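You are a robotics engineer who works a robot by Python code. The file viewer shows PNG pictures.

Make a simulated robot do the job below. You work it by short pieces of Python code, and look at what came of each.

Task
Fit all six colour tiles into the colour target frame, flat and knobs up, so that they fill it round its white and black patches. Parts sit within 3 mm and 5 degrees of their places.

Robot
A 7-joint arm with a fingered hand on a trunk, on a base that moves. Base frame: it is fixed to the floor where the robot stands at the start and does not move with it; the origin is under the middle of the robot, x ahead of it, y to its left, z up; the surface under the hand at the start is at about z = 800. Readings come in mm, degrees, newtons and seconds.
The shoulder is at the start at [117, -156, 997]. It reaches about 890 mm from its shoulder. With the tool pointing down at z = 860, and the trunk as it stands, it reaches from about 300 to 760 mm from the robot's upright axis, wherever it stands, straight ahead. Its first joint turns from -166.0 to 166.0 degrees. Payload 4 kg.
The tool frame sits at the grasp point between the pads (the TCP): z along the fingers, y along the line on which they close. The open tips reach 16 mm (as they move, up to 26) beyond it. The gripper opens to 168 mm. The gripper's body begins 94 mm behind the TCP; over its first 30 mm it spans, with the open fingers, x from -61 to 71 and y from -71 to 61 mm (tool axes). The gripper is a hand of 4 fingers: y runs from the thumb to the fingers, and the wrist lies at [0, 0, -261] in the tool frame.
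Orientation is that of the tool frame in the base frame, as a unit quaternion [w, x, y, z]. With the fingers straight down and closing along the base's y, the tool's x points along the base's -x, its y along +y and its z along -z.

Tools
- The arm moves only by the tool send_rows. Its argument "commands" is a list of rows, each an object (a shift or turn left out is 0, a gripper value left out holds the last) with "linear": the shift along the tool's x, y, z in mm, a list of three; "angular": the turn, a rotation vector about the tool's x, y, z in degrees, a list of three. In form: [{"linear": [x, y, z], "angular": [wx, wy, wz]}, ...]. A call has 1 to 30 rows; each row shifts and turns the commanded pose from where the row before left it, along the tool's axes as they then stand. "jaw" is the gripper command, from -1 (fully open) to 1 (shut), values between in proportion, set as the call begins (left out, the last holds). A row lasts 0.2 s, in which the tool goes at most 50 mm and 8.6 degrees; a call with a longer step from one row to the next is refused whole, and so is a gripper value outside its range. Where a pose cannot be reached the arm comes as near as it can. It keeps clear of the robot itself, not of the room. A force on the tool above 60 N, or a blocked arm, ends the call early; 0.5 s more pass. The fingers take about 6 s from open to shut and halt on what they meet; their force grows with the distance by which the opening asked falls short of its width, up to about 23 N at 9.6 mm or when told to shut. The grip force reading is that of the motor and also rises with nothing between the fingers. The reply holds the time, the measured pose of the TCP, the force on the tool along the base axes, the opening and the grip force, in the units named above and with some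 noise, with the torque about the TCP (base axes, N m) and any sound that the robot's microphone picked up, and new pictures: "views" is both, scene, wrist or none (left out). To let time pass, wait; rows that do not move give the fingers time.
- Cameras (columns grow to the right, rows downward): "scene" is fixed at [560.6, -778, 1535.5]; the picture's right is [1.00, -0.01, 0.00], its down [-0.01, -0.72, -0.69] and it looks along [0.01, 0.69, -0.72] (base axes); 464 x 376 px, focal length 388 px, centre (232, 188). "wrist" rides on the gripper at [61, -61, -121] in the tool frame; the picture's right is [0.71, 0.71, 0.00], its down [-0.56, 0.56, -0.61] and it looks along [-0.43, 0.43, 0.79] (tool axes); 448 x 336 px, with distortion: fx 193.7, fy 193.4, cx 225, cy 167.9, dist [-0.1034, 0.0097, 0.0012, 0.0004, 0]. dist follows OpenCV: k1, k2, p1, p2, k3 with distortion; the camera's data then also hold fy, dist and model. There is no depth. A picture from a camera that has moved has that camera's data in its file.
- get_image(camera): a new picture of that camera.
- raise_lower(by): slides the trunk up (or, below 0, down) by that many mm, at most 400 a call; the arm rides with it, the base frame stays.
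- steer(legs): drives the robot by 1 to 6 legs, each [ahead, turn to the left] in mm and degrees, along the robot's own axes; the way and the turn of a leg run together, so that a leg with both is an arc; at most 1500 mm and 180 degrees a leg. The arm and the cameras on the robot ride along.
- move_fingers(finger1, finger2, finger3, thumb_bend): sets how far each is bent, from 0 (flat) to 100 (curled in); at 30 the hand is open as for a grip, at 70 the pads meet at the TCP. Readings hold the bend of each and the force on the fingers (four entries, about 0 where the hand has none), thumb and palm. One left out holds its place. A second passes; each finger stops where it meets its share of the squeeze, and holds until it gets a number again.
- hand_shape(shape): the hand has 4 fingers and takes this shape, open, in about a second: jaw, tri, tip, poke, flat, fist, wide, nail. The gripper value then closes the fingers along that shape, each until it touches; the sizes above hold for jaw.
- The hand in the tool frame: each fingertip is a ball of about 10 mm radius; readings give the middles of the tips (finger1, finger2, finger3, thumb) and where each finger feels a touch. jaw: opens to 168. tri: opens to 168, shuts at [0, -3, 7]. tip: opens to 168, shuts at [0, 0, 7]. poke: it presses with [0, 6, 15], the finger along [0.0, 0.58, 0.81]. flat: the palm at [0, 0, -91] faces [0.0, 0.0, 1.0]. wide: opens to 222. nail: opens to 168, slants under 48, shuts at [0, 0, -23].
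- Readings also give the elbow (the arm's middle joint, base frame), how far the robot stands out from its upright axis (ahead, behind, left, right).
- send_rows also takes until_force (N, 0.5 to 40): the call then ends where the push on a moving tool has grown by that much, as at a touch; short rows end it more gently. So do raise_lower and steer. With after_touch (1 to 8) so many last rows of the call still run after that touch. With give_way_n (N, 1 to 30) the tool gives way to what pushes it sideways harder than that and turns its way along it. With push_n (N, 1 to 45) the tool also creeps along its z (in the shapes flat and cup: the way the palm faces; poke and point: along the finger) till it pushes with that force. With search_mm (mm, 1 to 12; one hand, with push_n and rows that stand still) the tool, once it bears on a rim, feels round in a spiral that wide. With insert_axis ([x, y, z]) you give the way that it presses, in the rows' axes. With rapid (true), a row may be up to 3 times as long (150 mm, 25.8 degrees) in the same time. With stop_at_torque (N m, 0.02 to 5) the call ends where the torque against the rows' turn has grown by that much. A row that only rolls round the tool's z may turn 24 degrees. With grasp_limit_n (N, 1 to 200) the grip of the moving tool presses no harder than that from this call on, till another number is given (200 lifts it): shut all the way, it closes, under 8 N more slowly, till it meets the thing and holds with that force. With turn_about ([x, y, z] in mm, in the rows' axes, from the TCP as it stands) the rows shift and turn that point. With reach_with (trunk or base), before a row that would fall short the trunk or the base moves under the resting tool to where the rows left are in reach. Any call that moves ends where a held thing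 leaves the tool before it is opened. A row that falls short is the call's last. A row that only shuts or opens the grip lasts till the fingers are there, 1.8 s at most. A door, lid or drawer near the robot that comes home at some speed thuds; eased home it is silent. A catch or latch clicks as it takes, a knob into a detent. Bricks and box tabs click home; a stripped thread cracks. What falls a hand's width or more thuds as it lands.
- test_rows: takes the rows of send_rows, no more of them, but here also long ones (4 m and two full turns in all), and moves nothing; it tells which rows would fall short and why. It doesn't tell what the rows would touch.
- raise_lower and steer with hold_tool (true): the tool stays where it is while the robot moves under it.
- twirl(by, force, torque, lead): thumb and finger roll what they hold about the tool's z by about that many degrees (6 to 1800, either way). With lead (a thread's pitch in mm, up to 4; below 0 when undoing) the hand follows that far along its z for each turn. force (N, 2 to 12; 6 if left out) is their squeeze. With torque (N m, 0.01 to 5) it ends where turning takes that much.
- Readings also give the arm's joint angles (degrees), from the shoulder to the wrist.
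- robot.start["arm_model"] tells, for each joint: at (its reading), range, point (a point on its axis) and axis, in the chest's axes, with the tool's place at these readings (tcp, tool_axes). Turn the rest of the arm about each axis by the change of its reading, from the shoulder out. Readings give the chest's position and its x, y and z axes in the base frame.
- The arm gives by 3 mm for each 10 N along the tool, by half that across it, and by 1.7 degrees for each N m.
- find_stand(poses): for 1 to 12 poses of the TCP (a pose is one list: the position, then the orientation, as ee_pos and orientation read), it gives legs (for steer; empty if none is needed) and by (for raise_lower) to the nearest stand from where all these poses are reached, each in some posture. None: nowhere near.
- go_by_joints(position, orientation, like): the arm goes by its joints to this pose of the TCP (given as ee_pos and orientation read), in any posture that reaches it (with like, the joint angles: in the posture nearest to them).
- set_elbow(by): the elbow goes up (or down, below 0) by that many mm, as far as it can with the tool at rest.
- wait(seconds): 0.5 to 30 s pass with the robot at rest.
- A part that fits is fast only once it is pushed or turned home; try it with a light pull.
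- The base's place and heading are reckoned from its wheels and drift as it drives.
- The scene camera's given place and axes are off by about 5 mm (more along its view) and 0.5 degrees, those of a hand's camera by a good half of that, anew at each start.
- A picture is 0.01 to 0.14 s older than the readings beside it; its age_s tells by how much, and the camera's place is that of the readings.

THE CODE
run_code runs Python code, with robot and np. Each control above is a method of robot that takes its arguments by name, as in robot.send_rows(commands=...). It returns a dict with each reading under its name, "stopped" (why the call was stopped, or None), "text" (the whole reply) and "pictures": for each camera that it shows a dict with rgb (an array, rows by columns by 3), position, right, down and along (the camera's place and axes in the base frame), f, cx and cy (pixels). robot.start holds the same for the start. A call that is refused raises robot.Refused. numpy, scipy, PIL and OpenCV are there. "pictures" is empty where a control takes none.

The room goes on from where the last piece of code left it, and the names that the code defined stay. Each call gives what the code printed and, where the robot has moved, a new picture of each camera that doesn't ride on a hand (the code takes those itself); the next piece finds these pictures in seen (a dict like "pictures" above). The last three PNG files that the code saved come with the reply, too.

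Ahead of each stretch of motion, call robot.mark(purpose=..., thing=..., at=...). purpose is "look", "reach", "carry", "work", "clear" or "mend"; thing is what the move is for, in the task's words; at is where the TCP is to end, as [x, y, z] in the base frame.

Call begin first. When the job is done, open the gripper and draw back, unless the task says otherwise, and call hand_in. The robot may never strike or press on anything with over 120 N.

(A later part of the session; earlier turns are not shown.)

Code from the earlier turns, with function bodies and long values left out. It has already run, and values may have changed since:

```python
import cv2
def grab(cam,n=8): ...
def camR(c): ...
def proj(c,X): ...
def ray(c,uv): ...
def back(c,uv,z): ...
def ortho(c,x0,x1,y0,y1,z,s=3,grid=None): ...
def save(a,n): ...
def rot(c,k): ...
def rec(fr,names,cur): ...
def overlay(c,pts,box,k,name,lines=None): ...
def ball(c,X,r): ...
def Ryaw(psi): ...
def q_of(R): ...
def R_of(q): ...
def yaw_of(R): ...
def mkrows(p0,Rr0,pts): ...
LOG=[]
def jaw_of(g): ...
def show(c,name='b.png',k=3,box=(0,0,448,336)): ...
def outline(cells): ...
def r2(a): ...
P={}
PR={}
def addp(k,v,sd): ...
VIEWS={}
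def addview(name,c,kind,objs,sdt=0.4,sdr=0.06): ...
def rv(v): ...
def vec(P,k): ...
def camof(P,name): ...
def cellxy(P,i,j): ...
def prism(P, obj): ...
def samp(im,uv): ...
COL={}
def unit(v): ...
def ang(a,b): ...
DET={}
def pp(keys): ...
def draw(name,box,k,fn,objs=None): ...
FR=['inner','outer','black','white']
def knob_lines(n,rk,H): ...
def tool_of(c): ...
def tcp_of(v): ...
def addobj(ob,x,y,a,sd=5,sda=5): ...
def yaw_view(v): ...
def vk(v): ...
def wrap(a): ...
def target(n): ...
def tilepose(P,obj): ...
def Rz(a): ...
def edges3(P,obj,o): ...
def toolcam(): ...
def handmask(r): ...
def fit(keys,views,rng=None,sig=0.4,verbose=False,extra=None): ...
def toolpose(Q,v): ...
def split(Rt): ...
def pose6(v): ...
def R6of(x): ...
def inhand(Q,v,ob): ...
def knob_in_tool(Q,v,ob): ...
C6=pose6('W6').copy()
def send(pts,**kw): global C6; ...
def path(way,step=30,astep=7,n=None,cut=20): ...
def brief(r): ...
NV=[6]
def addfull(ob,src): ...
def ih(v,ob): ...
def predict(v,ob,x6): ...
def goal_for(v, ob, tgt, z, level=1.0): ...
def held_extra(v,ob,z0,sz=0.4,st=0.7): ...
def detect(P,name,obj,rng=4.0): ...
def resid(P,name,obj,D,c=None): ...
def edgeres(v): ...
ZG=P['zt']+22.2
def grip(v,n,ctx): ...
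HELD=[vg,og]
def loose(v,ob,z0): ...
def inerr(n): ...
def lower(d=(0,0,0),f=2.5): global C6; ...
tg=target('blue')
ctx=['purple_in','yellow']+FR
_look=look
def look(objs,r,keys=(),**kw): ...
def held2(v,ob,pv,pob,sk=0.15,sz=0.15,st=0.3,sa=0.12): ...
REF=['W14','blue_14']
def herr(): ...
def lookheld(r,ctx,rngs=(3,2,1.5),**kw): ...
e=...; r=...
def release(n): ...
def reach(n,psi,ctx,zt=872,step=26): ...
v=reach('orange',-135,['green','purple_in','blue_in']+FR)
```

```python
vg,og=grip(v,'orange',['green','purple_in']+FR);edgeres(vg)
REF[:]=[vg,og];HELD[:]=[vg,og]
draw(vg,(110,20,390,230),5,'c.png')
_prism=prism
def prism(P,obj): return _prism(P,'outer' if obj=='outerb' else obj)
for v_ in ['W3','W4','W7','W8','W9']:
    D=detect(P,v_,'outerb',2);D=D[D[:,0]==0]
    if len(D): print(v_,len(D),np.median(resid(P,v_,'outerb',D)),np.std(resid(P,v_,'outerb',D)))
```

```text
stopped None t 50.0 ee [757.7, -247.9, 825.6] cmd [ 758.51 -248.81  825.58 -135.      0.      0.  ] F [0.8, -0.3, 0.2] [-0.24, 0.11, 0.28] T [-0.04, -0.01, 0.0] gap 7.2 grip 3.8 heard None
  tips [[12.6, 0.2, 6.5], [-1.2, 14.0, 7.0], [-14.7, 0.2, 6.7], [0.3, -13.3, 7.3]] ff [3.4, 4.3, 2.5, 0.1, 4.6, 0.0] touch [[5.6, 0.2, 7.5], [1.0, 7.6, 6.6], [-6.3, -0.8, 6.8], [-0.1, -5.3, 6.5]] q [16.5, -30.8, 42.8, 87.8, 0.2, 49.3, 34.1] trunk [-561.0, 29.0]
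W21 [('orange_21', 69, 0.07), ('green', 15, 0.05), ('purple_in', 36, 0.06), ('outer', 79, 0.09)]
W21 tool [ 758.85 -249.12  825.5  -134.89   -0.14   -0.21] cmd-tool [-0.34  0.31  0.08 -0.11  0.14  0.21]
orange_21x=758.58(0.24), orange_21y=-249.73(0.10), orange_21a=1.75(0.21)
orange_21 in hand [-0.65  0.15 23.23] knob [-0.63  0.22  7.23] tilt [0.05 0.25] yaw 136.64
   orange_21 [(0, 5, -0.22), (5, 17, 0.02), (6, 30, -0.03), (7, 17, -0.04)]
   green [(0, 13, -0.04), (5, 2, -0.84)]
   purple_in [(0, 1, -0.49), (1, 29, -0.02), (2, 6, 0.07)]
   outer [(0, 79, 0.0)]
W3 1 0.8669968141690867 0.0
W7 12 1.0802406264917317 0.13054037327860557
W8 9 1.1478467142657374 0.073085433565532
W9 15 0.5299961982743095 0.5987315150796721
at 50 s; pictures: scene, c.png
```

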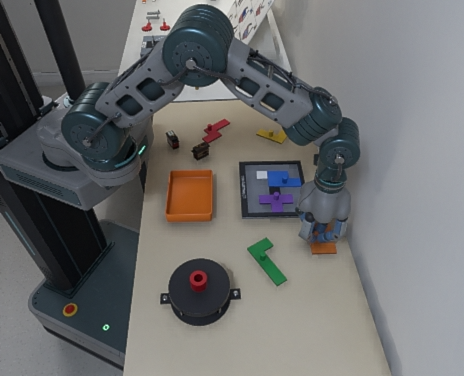

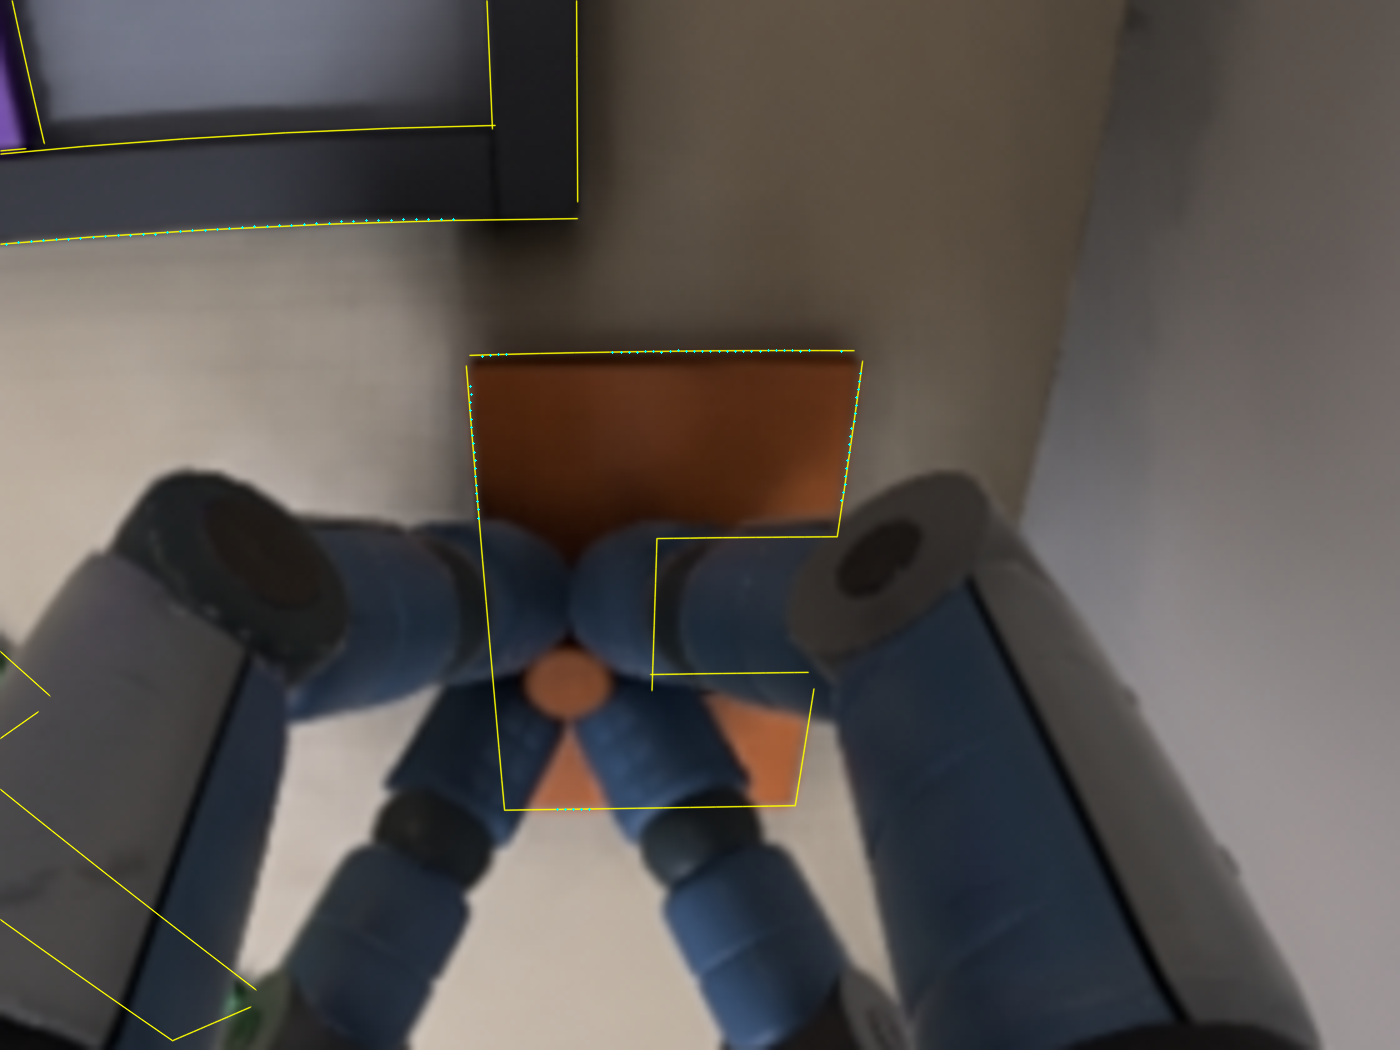

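```python
def knobtop(v,n):
    im=VIEWS[v]['c']['rgb'][143:170,210:238];w=np.clip((16-ang(im,COL[n]))/8,0,1)*np.linalg.norm(im,axis=2);w=np.clip((w/np.percentile(w,92)-0.4)/0.4,0,1)
    return np.array([(w.sum(0)*np.arange(210,238)).sum(),(w.sum(1)*np.arange(143,170)).sum()])/w.sum(),w.sum()
tg=target('orange')
robot.mark(purpose='carry',thing='orange tile',at=[float(tg[0]),float(tg[1]),833.0])
r=send(path([C6+[0,0,22,0,0,0]],n=4));brief(r)
e=lookheld(r,['green','purple_in']+FR,sk=0.5,sz=0.6,st=1,sa=0.5)
k0,k1=knobtop(REF[0],'orange'),knobtop(HELD[0],'orange');print(k0,k1)
draw(HELD[0],(110,20,390,230),5,'a.png')
ctx=['purple_in','blue_in','yellow','red']+FR
if r['stopped'] is None and np.linalg.norm(k0[0]-k1[0])<0.35:
    g=goal_for(*HELD,tg,820)
    if g[3]<-200: g[3]+=360
    print(g)
    r=send(path([[C6[0],C6[1],864,C6[3]],[g[0],g[1],864,g[3]],g],step=26,astep=7.8,cut=5));brief(r)
    e=lookheld(r,ctx,sk=0.3,sz=0.3,st=0.5,sa=0.2);print(knobtop(HELD[0],'orange'))
    draw(HELD[0],(90,0,410,240),4,'c.png')
```

```text
stopped None t 51.2 ee [758.3, -247.8, 847.5] cmd [ 758.51 -248.81  847.58 -135.      0.      0.  ] F [-0.3, -0.2, -1.2] None T [-0.01, 0.0, 0.0] gap 8.7 grip 4.6 heard None
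  tips [[12.6, 0.2, 6.5], [-1.2, 14.0, 7.0], [-15.2, 0.0, 6.6], [0.3, -13.3, 7.3]] ff [4.0, 5.2, 3.2, 0.0, 5.5, 0.1] touch [[5.8, -0.1, 6.4], [0.4, 7.7, 7.1], [-6.6, 0.3, 5.9], [0.4, -6.2, 6.9]] q [16.3, -30.5, 40.1, 87.5, 0.2, 52.2, 34.0] trunk [-561.0, 29.0]
W22 [('orange_22', 54, 0.07), ('green', 15, 0.16), ('purple_in', 47, 0.09), ('outer', 82, 0.07)]
W22 tool [ 759.64 -249.09  847.66 -134.89   -0.03   -0.29] cmd-tool [-1.13  0.28 -0.08 -0.11  0.03  0.29]
orange_22 in hand [-0.94  0.13 23.14] knob [-0.87  0.29  7.14] tilt [0.24 0.56] yaw 136.61
err x,y,a,z [  25.31 -113.7  -179.28   14.2 ] tilt 0.20024738286953497 0.27467303944486055
   orange_22 [(0, 5, -0.0), (5, 16, 0.03), (6, 16, 0.02), (7, 17, -0.01)]
   green [(0, 11, -0.15), (5, 4, -0.76)]
   purple_in [(0, 18, -0.1), (1, 26, 0.06), (2, 3, 0.44)]
   outer [(0, 82, 0.02)]
(array([223.12, 156.09]), np.float32(143.85382)) (array([223.04, 156.32]), np.float32(142.94766))
[ 733.2  -135.11  843.06   44.28    0.      0.  ]
stopped None t 56.7 ee [733.3, -134.8, 842.7] cmd [ 733.2  -135.11  843.06   44.28    0.      0.  ] F [0.3, -0.7, -0.7] None T [-0.01, -0.03, 0.01] gap 6.9 grip 5.3 heard None
  tips [[12.6, 0.2, 6.5], [-1.2, 14.0, 7.0], [-15.2, 0.0, 6.6], [0.3, -13.3, 7.3]] ff [3.8, 5.7, 3.7, 0.0, 6.7, 0.0] touch [[6.3, 0.1, 6.2], [-0.2, 6.6, 7.0], [-7.1, 0.6, 6.6], [0.2, -6.2, 7.9]] q [28.1, -59.8, 39.9, 89.2, -0.5, 51.0, -127.1] trunk [-561.0, 29.0]
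W23 [('orange_23', 56, 0.08), ('purple_in', 38, 0.1), ('blue_in', 13, 0.21), ('inner', 20, 0.12), ('outer', 73, 0.07)]
W23 tool [ 732.75 -135.17  842.86   44.19    0.27    0.21] cmd-tool [ 0.45  0.07  0.19  0.08 -0.27 -0.21]
orange_23 in hand [-1.11  0.22 23.23] knob [-0.81  0.18  7.23] tilt [ 1.06 -0.15] yaw 136.61
err x,y,a,z [-0.57  2.02 -0.19  9.32] tilt 1.1174953862647239 -0.44218125704281136
   orange_23 [(0, 5, -0.18), (5, 17, 0.07), (6, 17, -0.02), (7, 17, 0.08)]
   purple_in [(0, 11, -0.04), (1, 18, -0.08), (7, 9, -0.33)]
   blue_in [(3, 12, -0.22), (5, 1, -0.05)]
   inner [(1, 8, 0.06), (2, 12, -0.12)]
   outer [(1, 7, -0.12), (2, 17, 0.05), (3, 49, 0.04)]
(array([223.63, 155.84]), np.float32(149.18388))
at 57 s; pictures: scene, a.png, c.png
```

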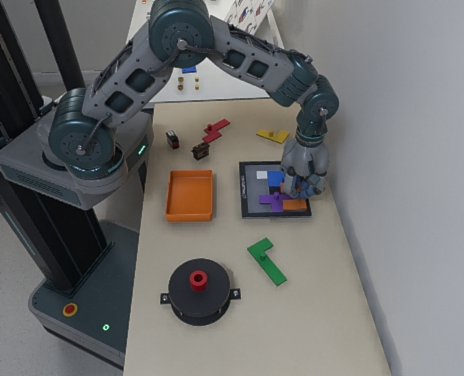

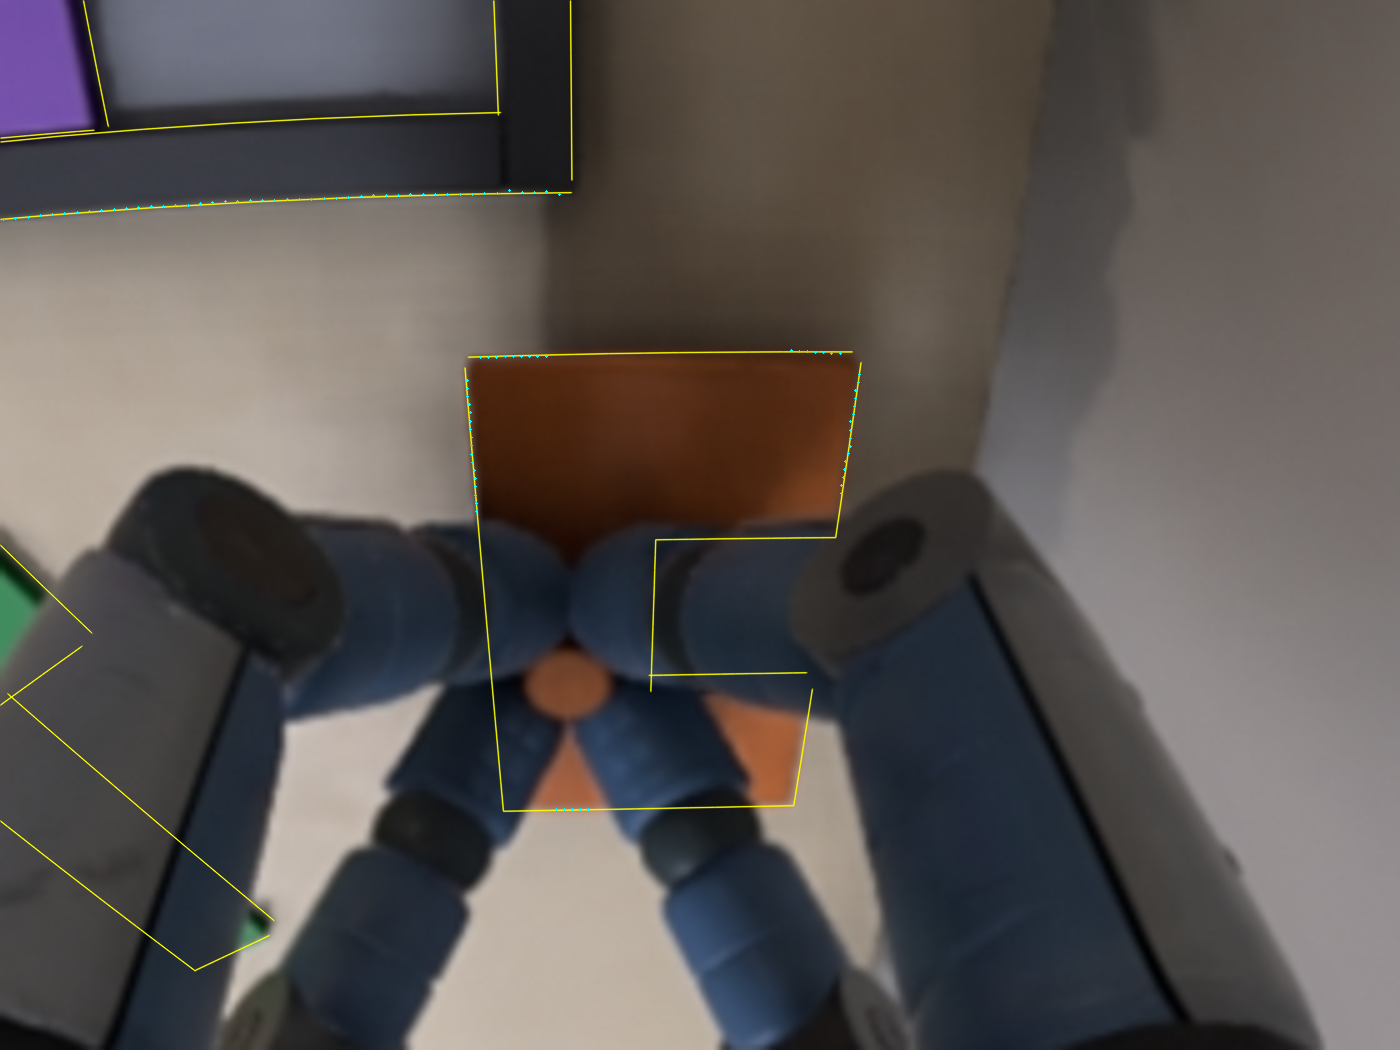

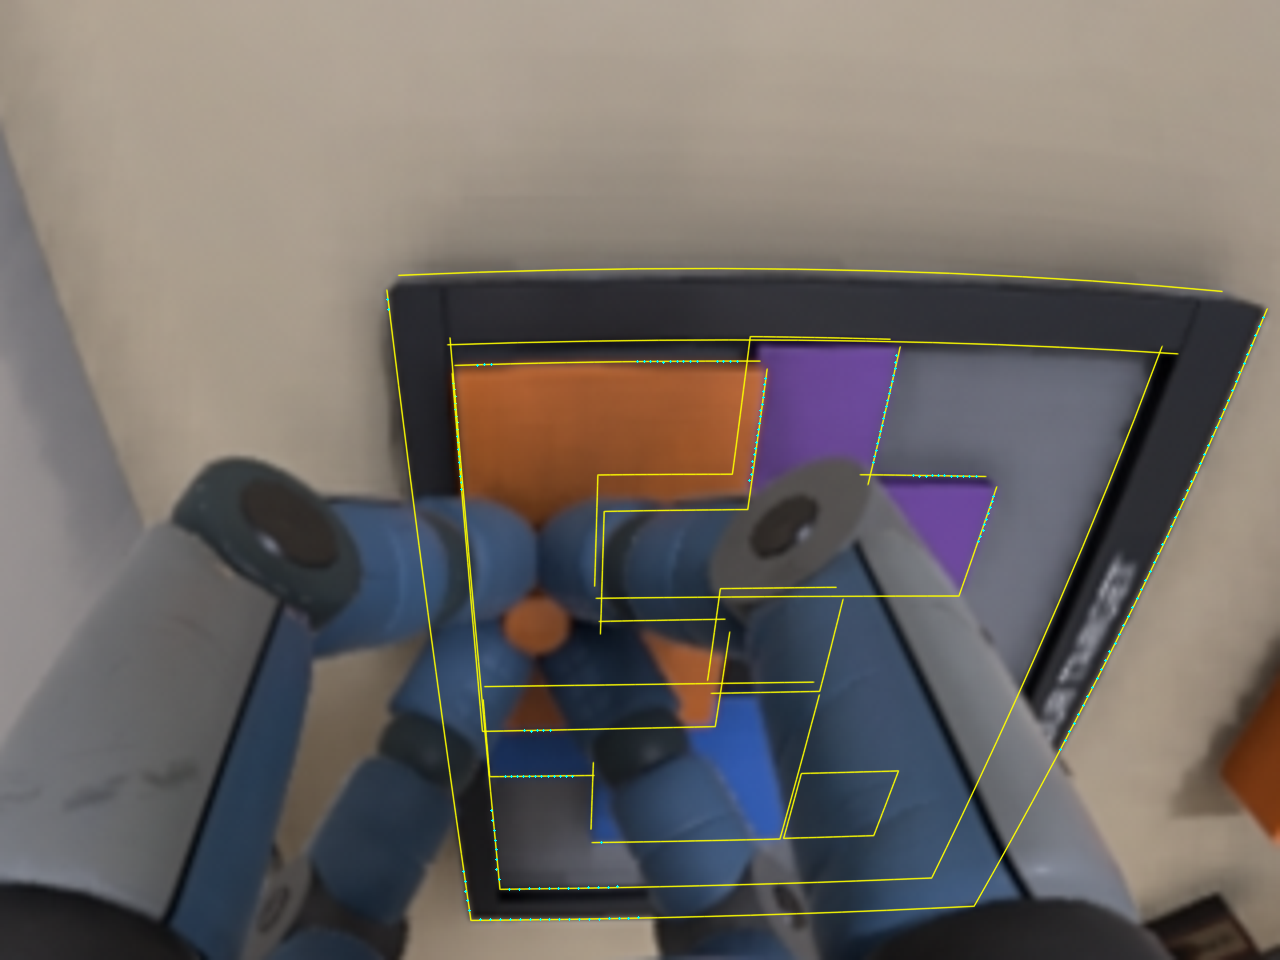

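```python
def fpt(u,w,z): return np.r_[np.array([P['fx'],P['fy']])+r2(P['fa'])@[u,w],z]
def fortho(v,u0,u1,w0,w1,z=None,s=12,gam=0.65):
    c=camof(P,v);z=z or P['zt']+13
    U_,W_=np.meshgrid(np.arange(u0,u1,1/s),np.arange(w1,w0,-1/s));xy=np.stack([U_,W_],-1)@r2(P['fa']).T+[P['fx'],P['fy']]
    uv=proj(c,np.dstack([xy,np.full_like(U_,z)])).astype(np.float32)
    o=cv2.remap(c['rgb'].astype(np.float32),uv[...,0],uv[...,1],cv2.INTER_CUBIC);o=np.ascontiguousarray((255*np.clip(o/255,0,1)**gam).astype(np.uint8))
    for u in list(np.arange(-70,71,28))+[-86.4,80.3]:
        for w in np.arange(w0,w1,3): cv2.circle(o,(int(round((u-u0)*s)),int(round((w1-w)*s))),1,(255,255,0),-1)
    for w in list(np.arange(-84,85,28))+[-94.4,94.3]:
        for u in np.arange(u0,u1,3): cv2.circle(o,(int(round((u-u0)*s)),int(round((w1-w)*s))),1,(255,255,0),-1)
    return o
save(fortho('W23',-50,85,-105,-40,s=10),'a.png')
save(np.vstack([fortho('W20',-50,85,-100,-50,s=10),fortho('W22',-50,85,-100,-45,s=10)]),'b.png')
c=camof(P,'W23');ws=np.arange(-101,-79,0.5)
pr=np.mean([samp(c['rgb'],proj(c,np.array([fpt(u,w,P['zt']+13) for w in ws]))) for u in range(-9,8)],0)
print([(w,*p.round().astype(int).tolist()) for w,p in zip(ws.tolist(),pr)]);print(c['position'])
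```

```text
[(-101.0, 103, 97, 89), (-100.5, 102, 95, 88), (-100.0, 100, 94, 86), (-99.5, 98, 92, 85), (-99.0, 97, 91, 84), (-98.5, 95, 89, 83), (-98.0, 94, 88, 82), (-97.5, 92, 87, 82), (-97.0, 89, 85, 81), (-96.5, 82, 80, 78), (-96.0, 72, 71, 72), (-95.5, 59, 58, 61), (-95.0, 45, 44, 48), (-94.5, 36, 37, 41), (-94.0, 38, 39, 43), (-93.5, 40, 41, 46), (-93.0, 40, 41, 45), (-92.5, 39, 40, 44), (-92.0, 39, 40, 44), (-91.5, 39, 40, 44), (-91.0, 39, 40, 44), (-90.5, 39, 40, 44), (-90.0, 39, 40, 44), (-89.5, 39, 40, 44), (-89.0, 39, 40, 44), (-88.5, 39, 39, 44), (-88.0, 39, 39, 44), (-87.5, 39, 39, 44), (-87.0, 39, 39, 43), (-86.5, 39, 39, 43), (-86.0, 40, 39, 44), (-85.5, 39, 38, 44), (-85.0, 34, 32, 41), (-84.5, 29, 24, 40), (-84.0, 28, 19, 43), (-83.5, 42, 28, 64), (-83.0, 61, 43, 87), (-82.5, 77, 55, 108), (-82.0, 81, 57, 114), (-81.5, 82, 56, 116), (-81.0, 81, 55, 116), (-80.5, 81, 55, 115), (-80.0, 81, 55, 115), (-79.5, 81, 55, 115)]
[ 731.64 -216.73  960.52]
at 57 s; pictures: a.png, b.png
```

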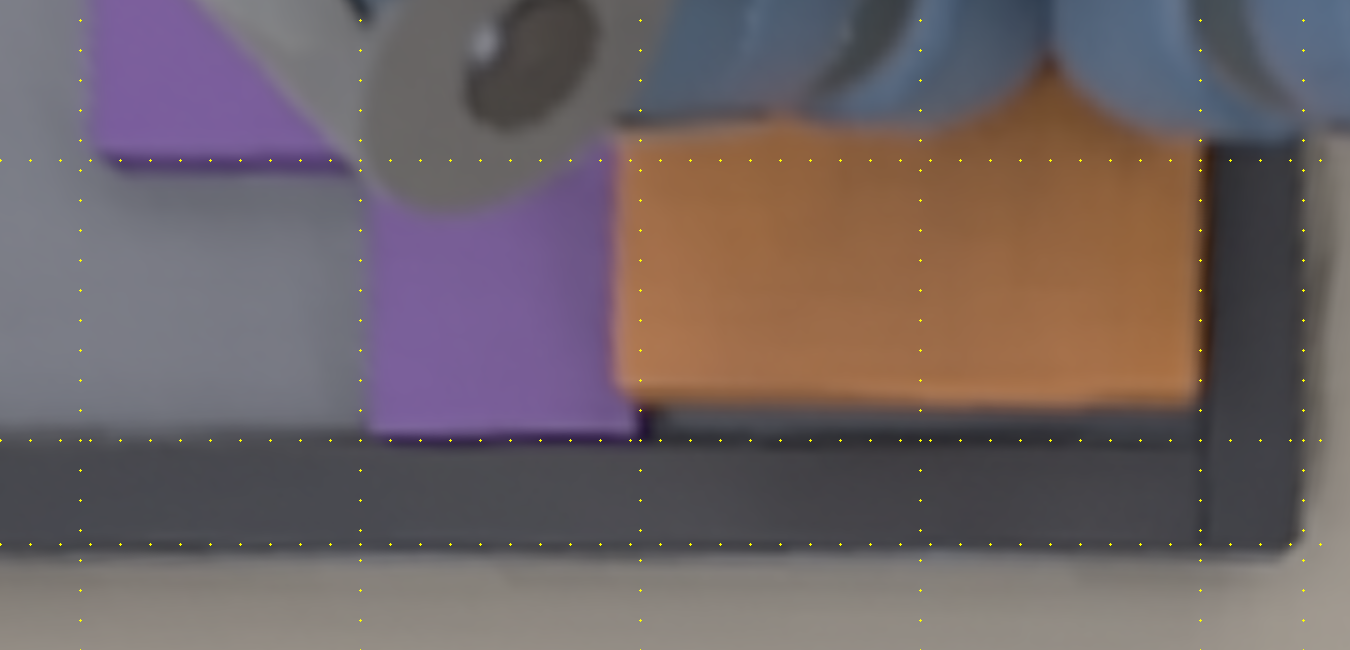

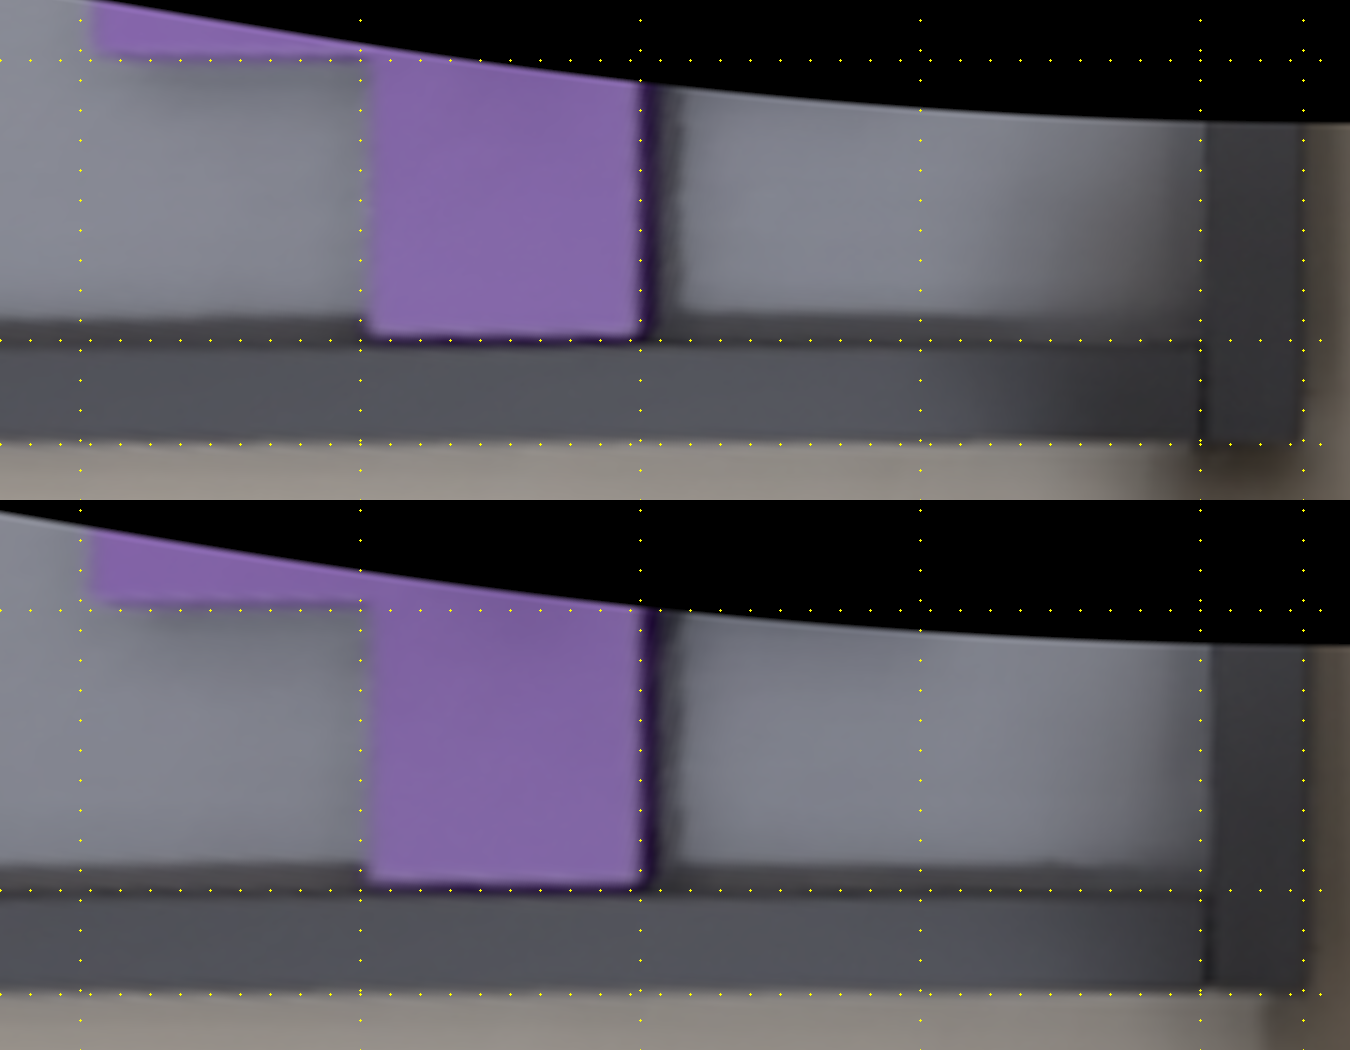

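```python
def settle(aim,ctx,z=817.4,**kw):
    n=HELD[1].split('_')[0];tg=target(n)+aim
    r=send(path([goal_for(*HELD,tg,z)],n=3))
    e=lookheld(r,ctx,**kw)[:3]-aim
    if np.abs(e[:2]).max()<0.65 and abs(e[2])<0.5:
        r=lower(-0.8*e);lookheld(r,ctx,sk=0.3,sz=0.3,sa=0.3,st=1.5)
    else: print('NOT LOWERED',e)
    draw(HELD[0],(90,0,410,240),4,'c.png')
REF[:]=['W22','orange_22']
settle(np.array([0.25,0.05,0]),ctx,sk=0.25,sz=0.25,st=0.4,sa=0.15)
```

```text
W24 [('orange_24', 85, 0.1), ('purple_in', 35, 0.09), ('blue_in', 15, 0.1), ('inner', 20, 0.14), ('outer', 77, 0.07)]
W24 tool [ 734.   -136.79  840.98   44.46    0.25    0.2 ] cmd-tool [ 0.02 -0.28 -0.16  0.01 -0.25 -0.2 ]
orange_24 in hand [ 0.   -1.15 23.69] knob [ 0.07 -0.96  7.69] tilt [0.24 0.66] yaw 136.48
err x,y,a,z [ 0.84 -1.35 -0.06  6.97] tilt -0.05098395329189353 -0.43238388737444383
   orange_24 [(0, 1, -1.82), (5, 20, 0.07), (6, 45, -0.08), (7, 19, 0.02)]
   purple_in [(0, 9, 0.01), (1, 18, -0.06), (7, 8, -0.24)]
   blue_in [(3, 13, -0.12), (5, 2, 0.01)]
   inner [(1, 8, -0.04), (2, 12, -0.15)]
   outer [(1, 11, -0.09), (2, 17, 0.0), (3, 49, 0.04)]
NOT LOWERED [ 0.59 -1.4  -0.06]
at 58 s; pictures: scene, c.png
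```

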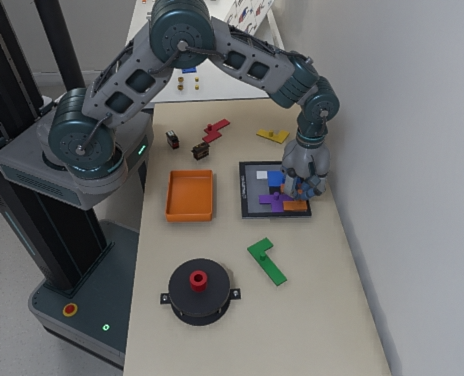

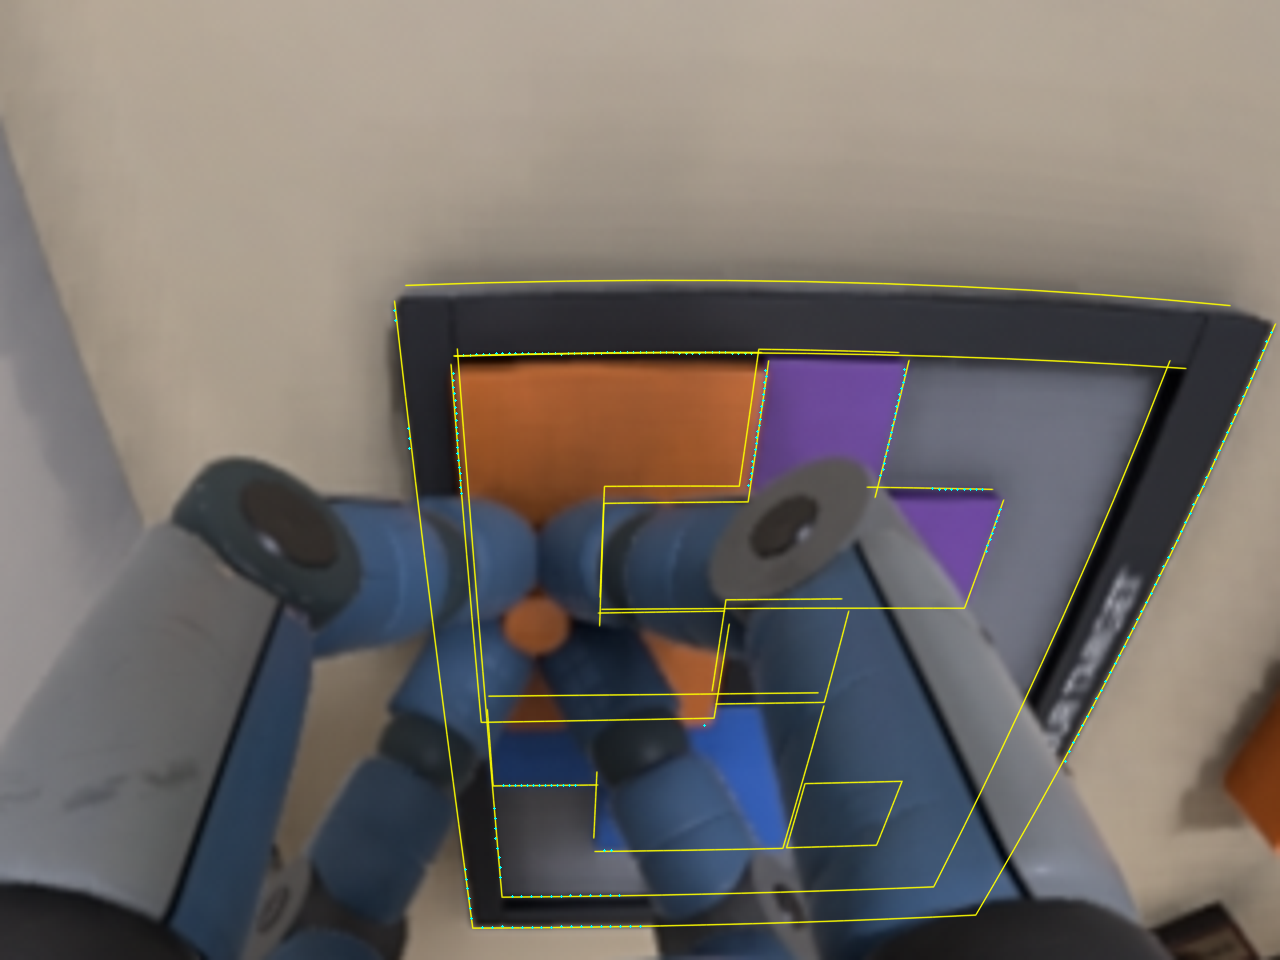

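```python
print(knobtop('W23','orange'),knobtop('W24','orange'))
def rigid(v,ob):
    addfull(ob,predict(*REF,pose6(v)));HELD[:]=[v,ob];e=herr();print('rigid err x,y,a,z',e,'knobtop',knobtop(v,ob.split('_')[0])[0]);return e
def lookrigid(r,ctx):
    n=REF[1].split('_')[0];ob=n+'_%d'%(NV[0]+1)
    p,Rt=tool_of(grab('wrist',1));addfull(ob,predict(*REF,np.r_[p,split(Rt)]))
    v=look(ctx,r,occl=[ob]);edgeres(v);return rigid(v,ob)
REF[:]=['W23','orange_23'];e1=rigid('W24','orange_24')
REF[:]=['W22','orange_22'];e2=rigid('W24','orange_24')
aim=np.array([0.25,0.05,0]);e=(e1+e2)[:3]/2-aim;print(e)
if np.abs(e[:2]).max()<0.65:
    r=lower(-0.9*e);lookrigid(r,ctx)
draw(HELD[0],(90,0,410,240),4,'c.png',ctx+[HELD[1]])
```

```text
(array([223.63, 155.84]), np.float32(149.18388)) (array([223.57, 155.87]), np.float32(149.59691))
rigid err x,y,a,z [0.68 0.4  0.07 7.44] knobtop [223.57 155.87]
rigid err x,y,a,z [0.63 0.22 0.07 7.52] knobtop [223.57 155.87]
[0.4  0.26 0.07]
stopped stopped in row 9: the force on the tool changed by as much as was asked; the commanded pose now lies on the row's line, as far along as the tool got t 59.8 ee [733.4, -136.0, 832.2] cmd [ 733.66 -137.31  832.52   44.4     0.      0.  ] F [1.1, 0.9, -0.1] None T [0.02, -0.01, -0.01] gap 9.0 grip 4.9 heard None
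  tips [[13.2, 0.1, 5.4], [-1.2, 14.0, 7.0], [-15.2, 0.0, 6.6], [0.3, -13.3, 7.3]] ff [4.4, 5.7, 3.6, 0.1, 6.0, 0.1] touch [[6.5, -0.1, 6.2], [0.7, 6.9, 6.0], [-7.0, 0.3, 6.3], [0.0, -6.6, 7.5]] q [28.2, -59.5, 41.2, 89.2, -0.4, 49.7, -127.8] trunk [-562.0, 28.0]
W25 [('purple_in', 30, 0.15), ('blue_in', 23, 0.28), ('inner', 24, 0.13), ('outer', 72, 0.08)]
W25 tool [ 733.18 -137.    832.7    44.56    0.26    0.22] cmd-tool [ 0.48 -0.3  -0.18 -0.16 -0.26 -0.22]
   purple_in [(0, 4, 0.1), (1, 16, -0.06), (7, 10, -0.31)]
   blue_in [(3, 15, 0.18), (4, 5, 0.52), (5, 3, -0.27)]
   inner [(1, 10, 0.16), (2, 14, 0.09)]
   outer [(1, 9, -0.23), (2, 13, 0.12), (3, 50, 0.06)]
rigid err x,y,a,z [-0.21  0.01  0.17 -0.76] knobtop [223.07 156.26]
at 60 s; pictures: scene, c.png
```

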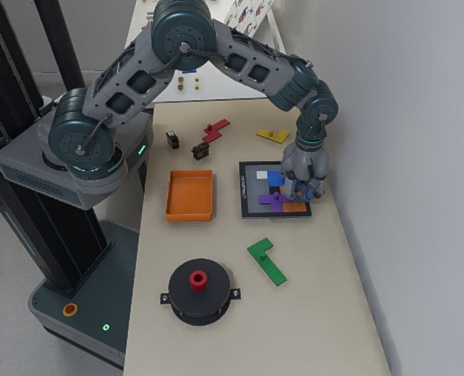

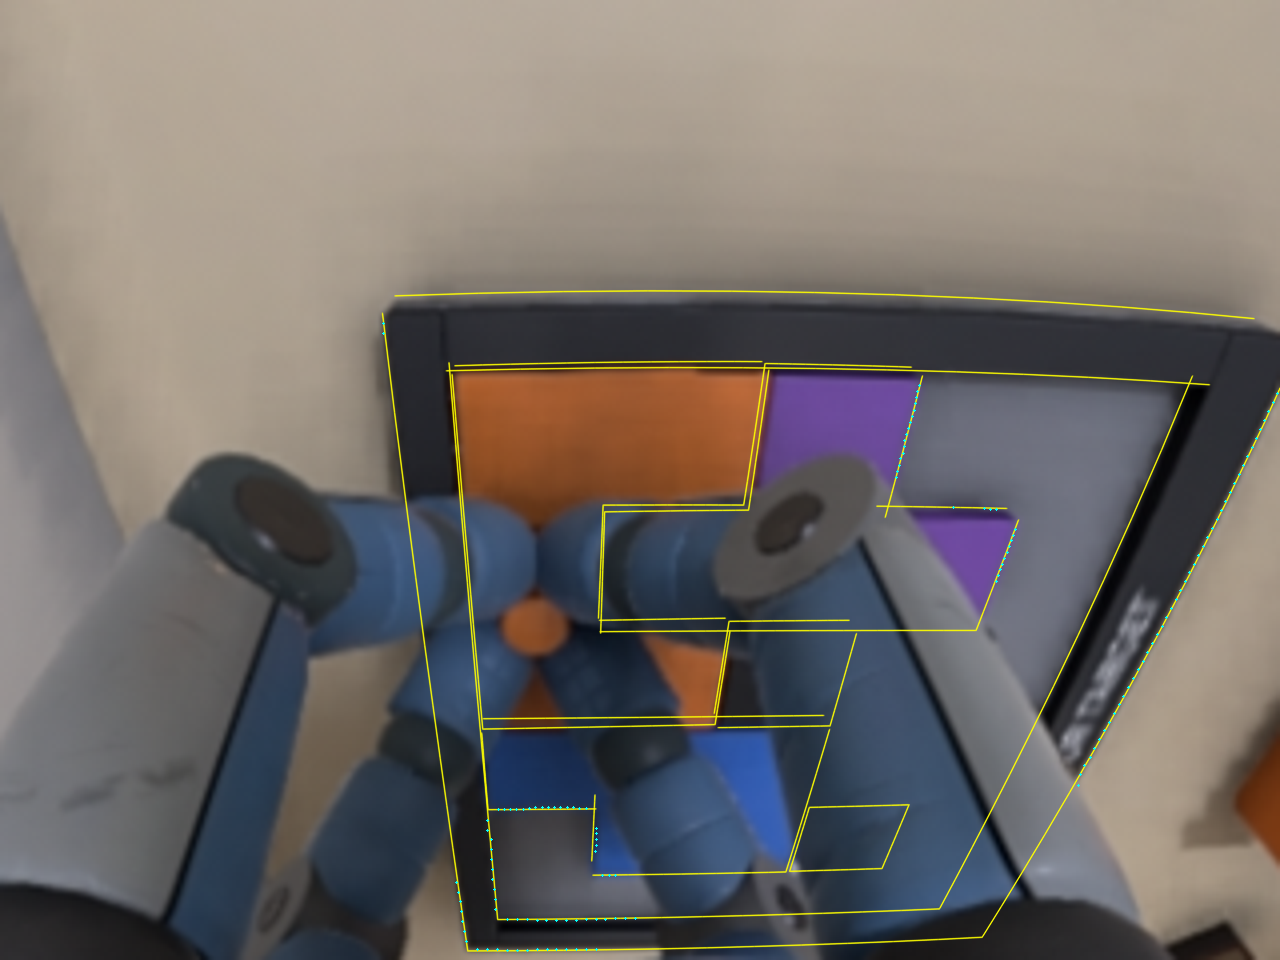

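```python
release('orange')
v=reach('green',42,['purple_in','blue_in','orange_in']+FR)
draw(v,(0,0,448,336),3,'c.png')
```

```text
stopped None t 61.0 ee [733.4, -136.0, 832.3] cmd [ 733.66 -137.31  832.52   44.4     0.      0.  ] F [-0.1, 1.0, 0.0] [-0.17, -0.2, 0.23] T [0.01, -0.02, -0.01] gap 28.2 grip 0.0 heard None
  tips [[22.2, -0.4, 6.7], [0.4, 23.3, 6.5], [-22.9, 0.0, 6.0], [-0.1, -22.3, 6.3]] ff [0.0, 0.0, 0.0, 0.1, 0.0, 0.1] touch None q [28.2, -59.5, 41.1, 89.2, -0.4, 49.7, -127.8] trunk [-562.0, 28.0]
stopped None t 63.9 ee [635.6, -303.2, 838.2] cmd [ 635.31 -303.69  837.72   42.      0.      0.  ] F [0.6, 0.0, -0.3] None T [0.0, 0.04, 0.01] gap 27.4 grip 0.0 heard None
  tips [[22.2, -0.4, 6.7], [0.4, 23.3, 6.5], [-23.0, -0.5, 7.2], [-0.1, -22.3, 6.3]] ff [0.1, 0.0, 0.1, 0.1, 0.1, 0.0] touch None q [46.1, -57.4, 32.6, 103.5, -0.4, 43.8, -145.3] trunk [-562.0, 28.0]
W26 [('green', 116, 0.08), ('purple_in', 22, 0.26), ('orange_in', 2, 0.49), ('inner', 17, 0.12)]
W26 tool [ 635.64 -304.34  838.04   41.95    0.23   -0.06] cmd-tool [-0.32  0.65 -0.32  0.05 -0.23  0.06]
greenx=635.16(0.33), greeny=-303.38(0.32), greena=-57.37(0.15)
green in hand [-0.17  0.95 35.77] knob [-0.22  0.99 19.77] tilt [-0.2   0.13] yaw -99.32
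   green [(0, 49, 0.05), (1, 21, -0.0), (2, 30, 0.09), (3, 5, 0.11), (5, 11, -0.02)]
   purple_in [(0, 12, -0.14), (1, 6, 0.38), (7, 4, -0.45)]
   orange_in [(1, 2, -0.49)]
   inner [(0, 17, -0.12)]
at 64 s; pictures: scene, c.png
```

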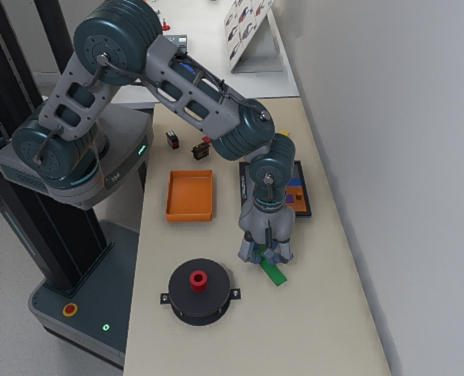

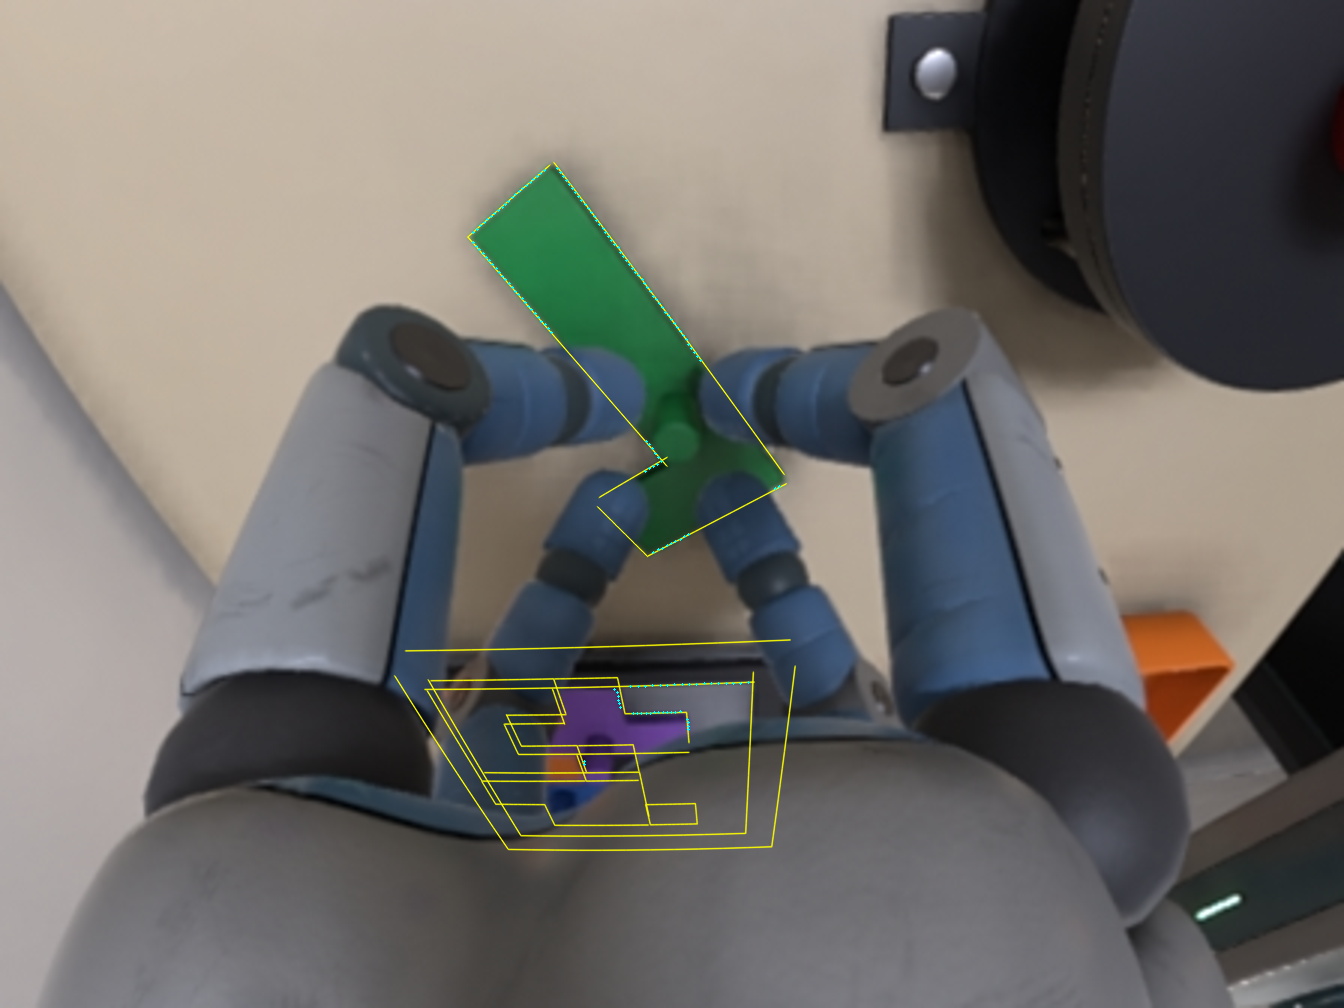

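```python
vg,og=grip(v,'green',['purple_in','blue_in','orange_in']+FR);edgeres(vg)
REF[:]=[vg,og];HELD[:]=[vg,og];print(knobtop(vg,'green'))
draw(vg,(90,0,410,240),4,'a.png')
rr=LOG[-1][1];ff=rr['finger forces']
if min(ff[0],ff[1],ff[2],ff[4])>1.5 and inhand(P,vg,og)[0][2]<23.3:
    tg=target('green')
    robot.mark(purpose='carry',thing='green tile',at=[float(tg[0]),float(tg[1]),832.5])
    g=goal_for(*HELD,tg,820);print(g)
    r=send(path([[C6[0],C6[1],865,C6[3]],[g[0],g[1],865,g[3]],g],step=26,astep=7.5,cut=7));brief(r)
    ctx=['purple_in','blue_in','orange_in','yellow']+FR
    e=lookheld(r,ctx,sk=0.3,sz=0.2,st=0.5,sa=0.2);print(knobtop(HELD[0],'green'))
    draw(HELD[0],(90,0,410,240),4,'c.png')
```

```text
stopped None t 66.5 ee [635.2, -302.2, 823.7] cmd [ 634.8  -302.87  824.14   42.      0.      0.  ] F [0.7, 0.1, -0.1] [-0.05, 0.01, 0.1] T [0.02, -0.01, -0.06] gap 12.0 grip 4.4 heard None
  tips [[13.6, -0.3, 5.9], [0.0, 12.8, 6.2], [-14.2, 0.5, 6.0], [-0.5, -13.6, 6.9]] ff [4.7, 4.3, 4.6, 0.1, 3.6, 0.0] touch [[6.0, 0.4, 5.7], [-0.2, 5.9, 5.5], [-6.2, -0.1, 6.7], [-0.7, -6.7, 6.1]] q [46.1, -57.5, 34.2, 104.1, -0.4, 41.6, -145.2] trunk [-562.0, 28.0]
W27 [('green_27', 117, 0.06), ('purple_in', 9, 0.07), ('inner', 14, 0.08)]
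W27 tool [ 634.48 -302.92  824.12   42.01    0.19   -0.1 ] cmd-tool [ 0.32  0.05  0.03 -0.01 -0.19  0.1 ]
green_27x=635.36(0.29), green_27y=-303.34(0.34), green_27a=-57.00(0.15)
green_27 in hand [-0.3  -0.93 21.84] knob [-0.35 -0.91  5.84] tilt [-0.2   0.08] yaw -99.02
   green_27 [(0, 52, -0.02), (1, 23, 0.01), (2, 29, 0.02), (5, 13, -0.06)]
   purple_in [(0, 2, -0.37), (1, 7, 0.05)]
   inner [(0, 14, 0.02)]
(array([223.14, 155.29]), np.float32(174.55145))
[703.38 -24.21 841.87 -80.     0.     0.  ]
stopped None t 71.1 ee [703.2, -22.8, 843.4] cmd [703.38 -24.21 841.87 -80.     0.     0.  ] F [0.0, 0.0, 0.0] None T [0.01, -0.01, 0.03] gap 11.3 grip 4.9 heard None
  tips [[13.6, -0.3, 5.9], [0.0, 12.8, 6.2], [-14.2, 0.5, 6.0], [-0.1, -15.5, 6.8]] ff [4.6, 4.1, 4.5, 0.1, 3.1, 0.0] touch [[5.6, 0.2, 5.6], [0.7, 6.5, 5.6], [-5.4, 0.2, 6.8], [-0.4, -7.1, 5.3]] q [14.0, -58.6, 33.0, 101.4, 0.0, 45.7, 9.8] trunk [-562.0, 28.0]
W28 [('green_28', 39, 0.11), ('purple_in', 24, 0.22), ('blue_in', 3, 0.51), ('yellow', 111, 0.14), ('inner', 14, 0.16), ('outer', 102, 0.07), ('white', 16, 0.17)]
W28 tool [703.08 -24.31 842.95 -80.11  -0.04   0.09] cmd-tool [ 0.3   0.1  -1.08  0.11  0.04 -0.09]
green_28 in hand [-0.33 -0.29 21.7 ] knob [-0.26 -0.54  5.7 ] tilt [ 0.26 -0.91] yaw -98.94
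err x,y,a,z [-1.11 -0.03 -0.05 10.94] tilt -0.1479159549214313 -0.8588777091356325
   green_28 [(0, 1, 0.04), (1, 1, -0.79), (2, 24, -0.0), (5, 13, -1.81)]
   purple_in [(0, 13, -0.11), (7, 11, -0.36)]
   blue_in [(0, 3, -0.51)]
   yellow [(0, 32, 0.14), (1, 36, 0.19), (2, 22, -0.03), (3, 15, 0.29), (4, 6, 0.04)]
   inner [(2, 14, -0.16)]
   outer [(0, 30, 0.02), (1, 4, 0.23), (3, 68, 0.08)]
   white [(0, 6, -0.09), (3, 10, -0.15)]
(array([222.59, 155.8 ]), np.float32(173.65192))
at 71 s; pictures: scene, a.png, c.png
```

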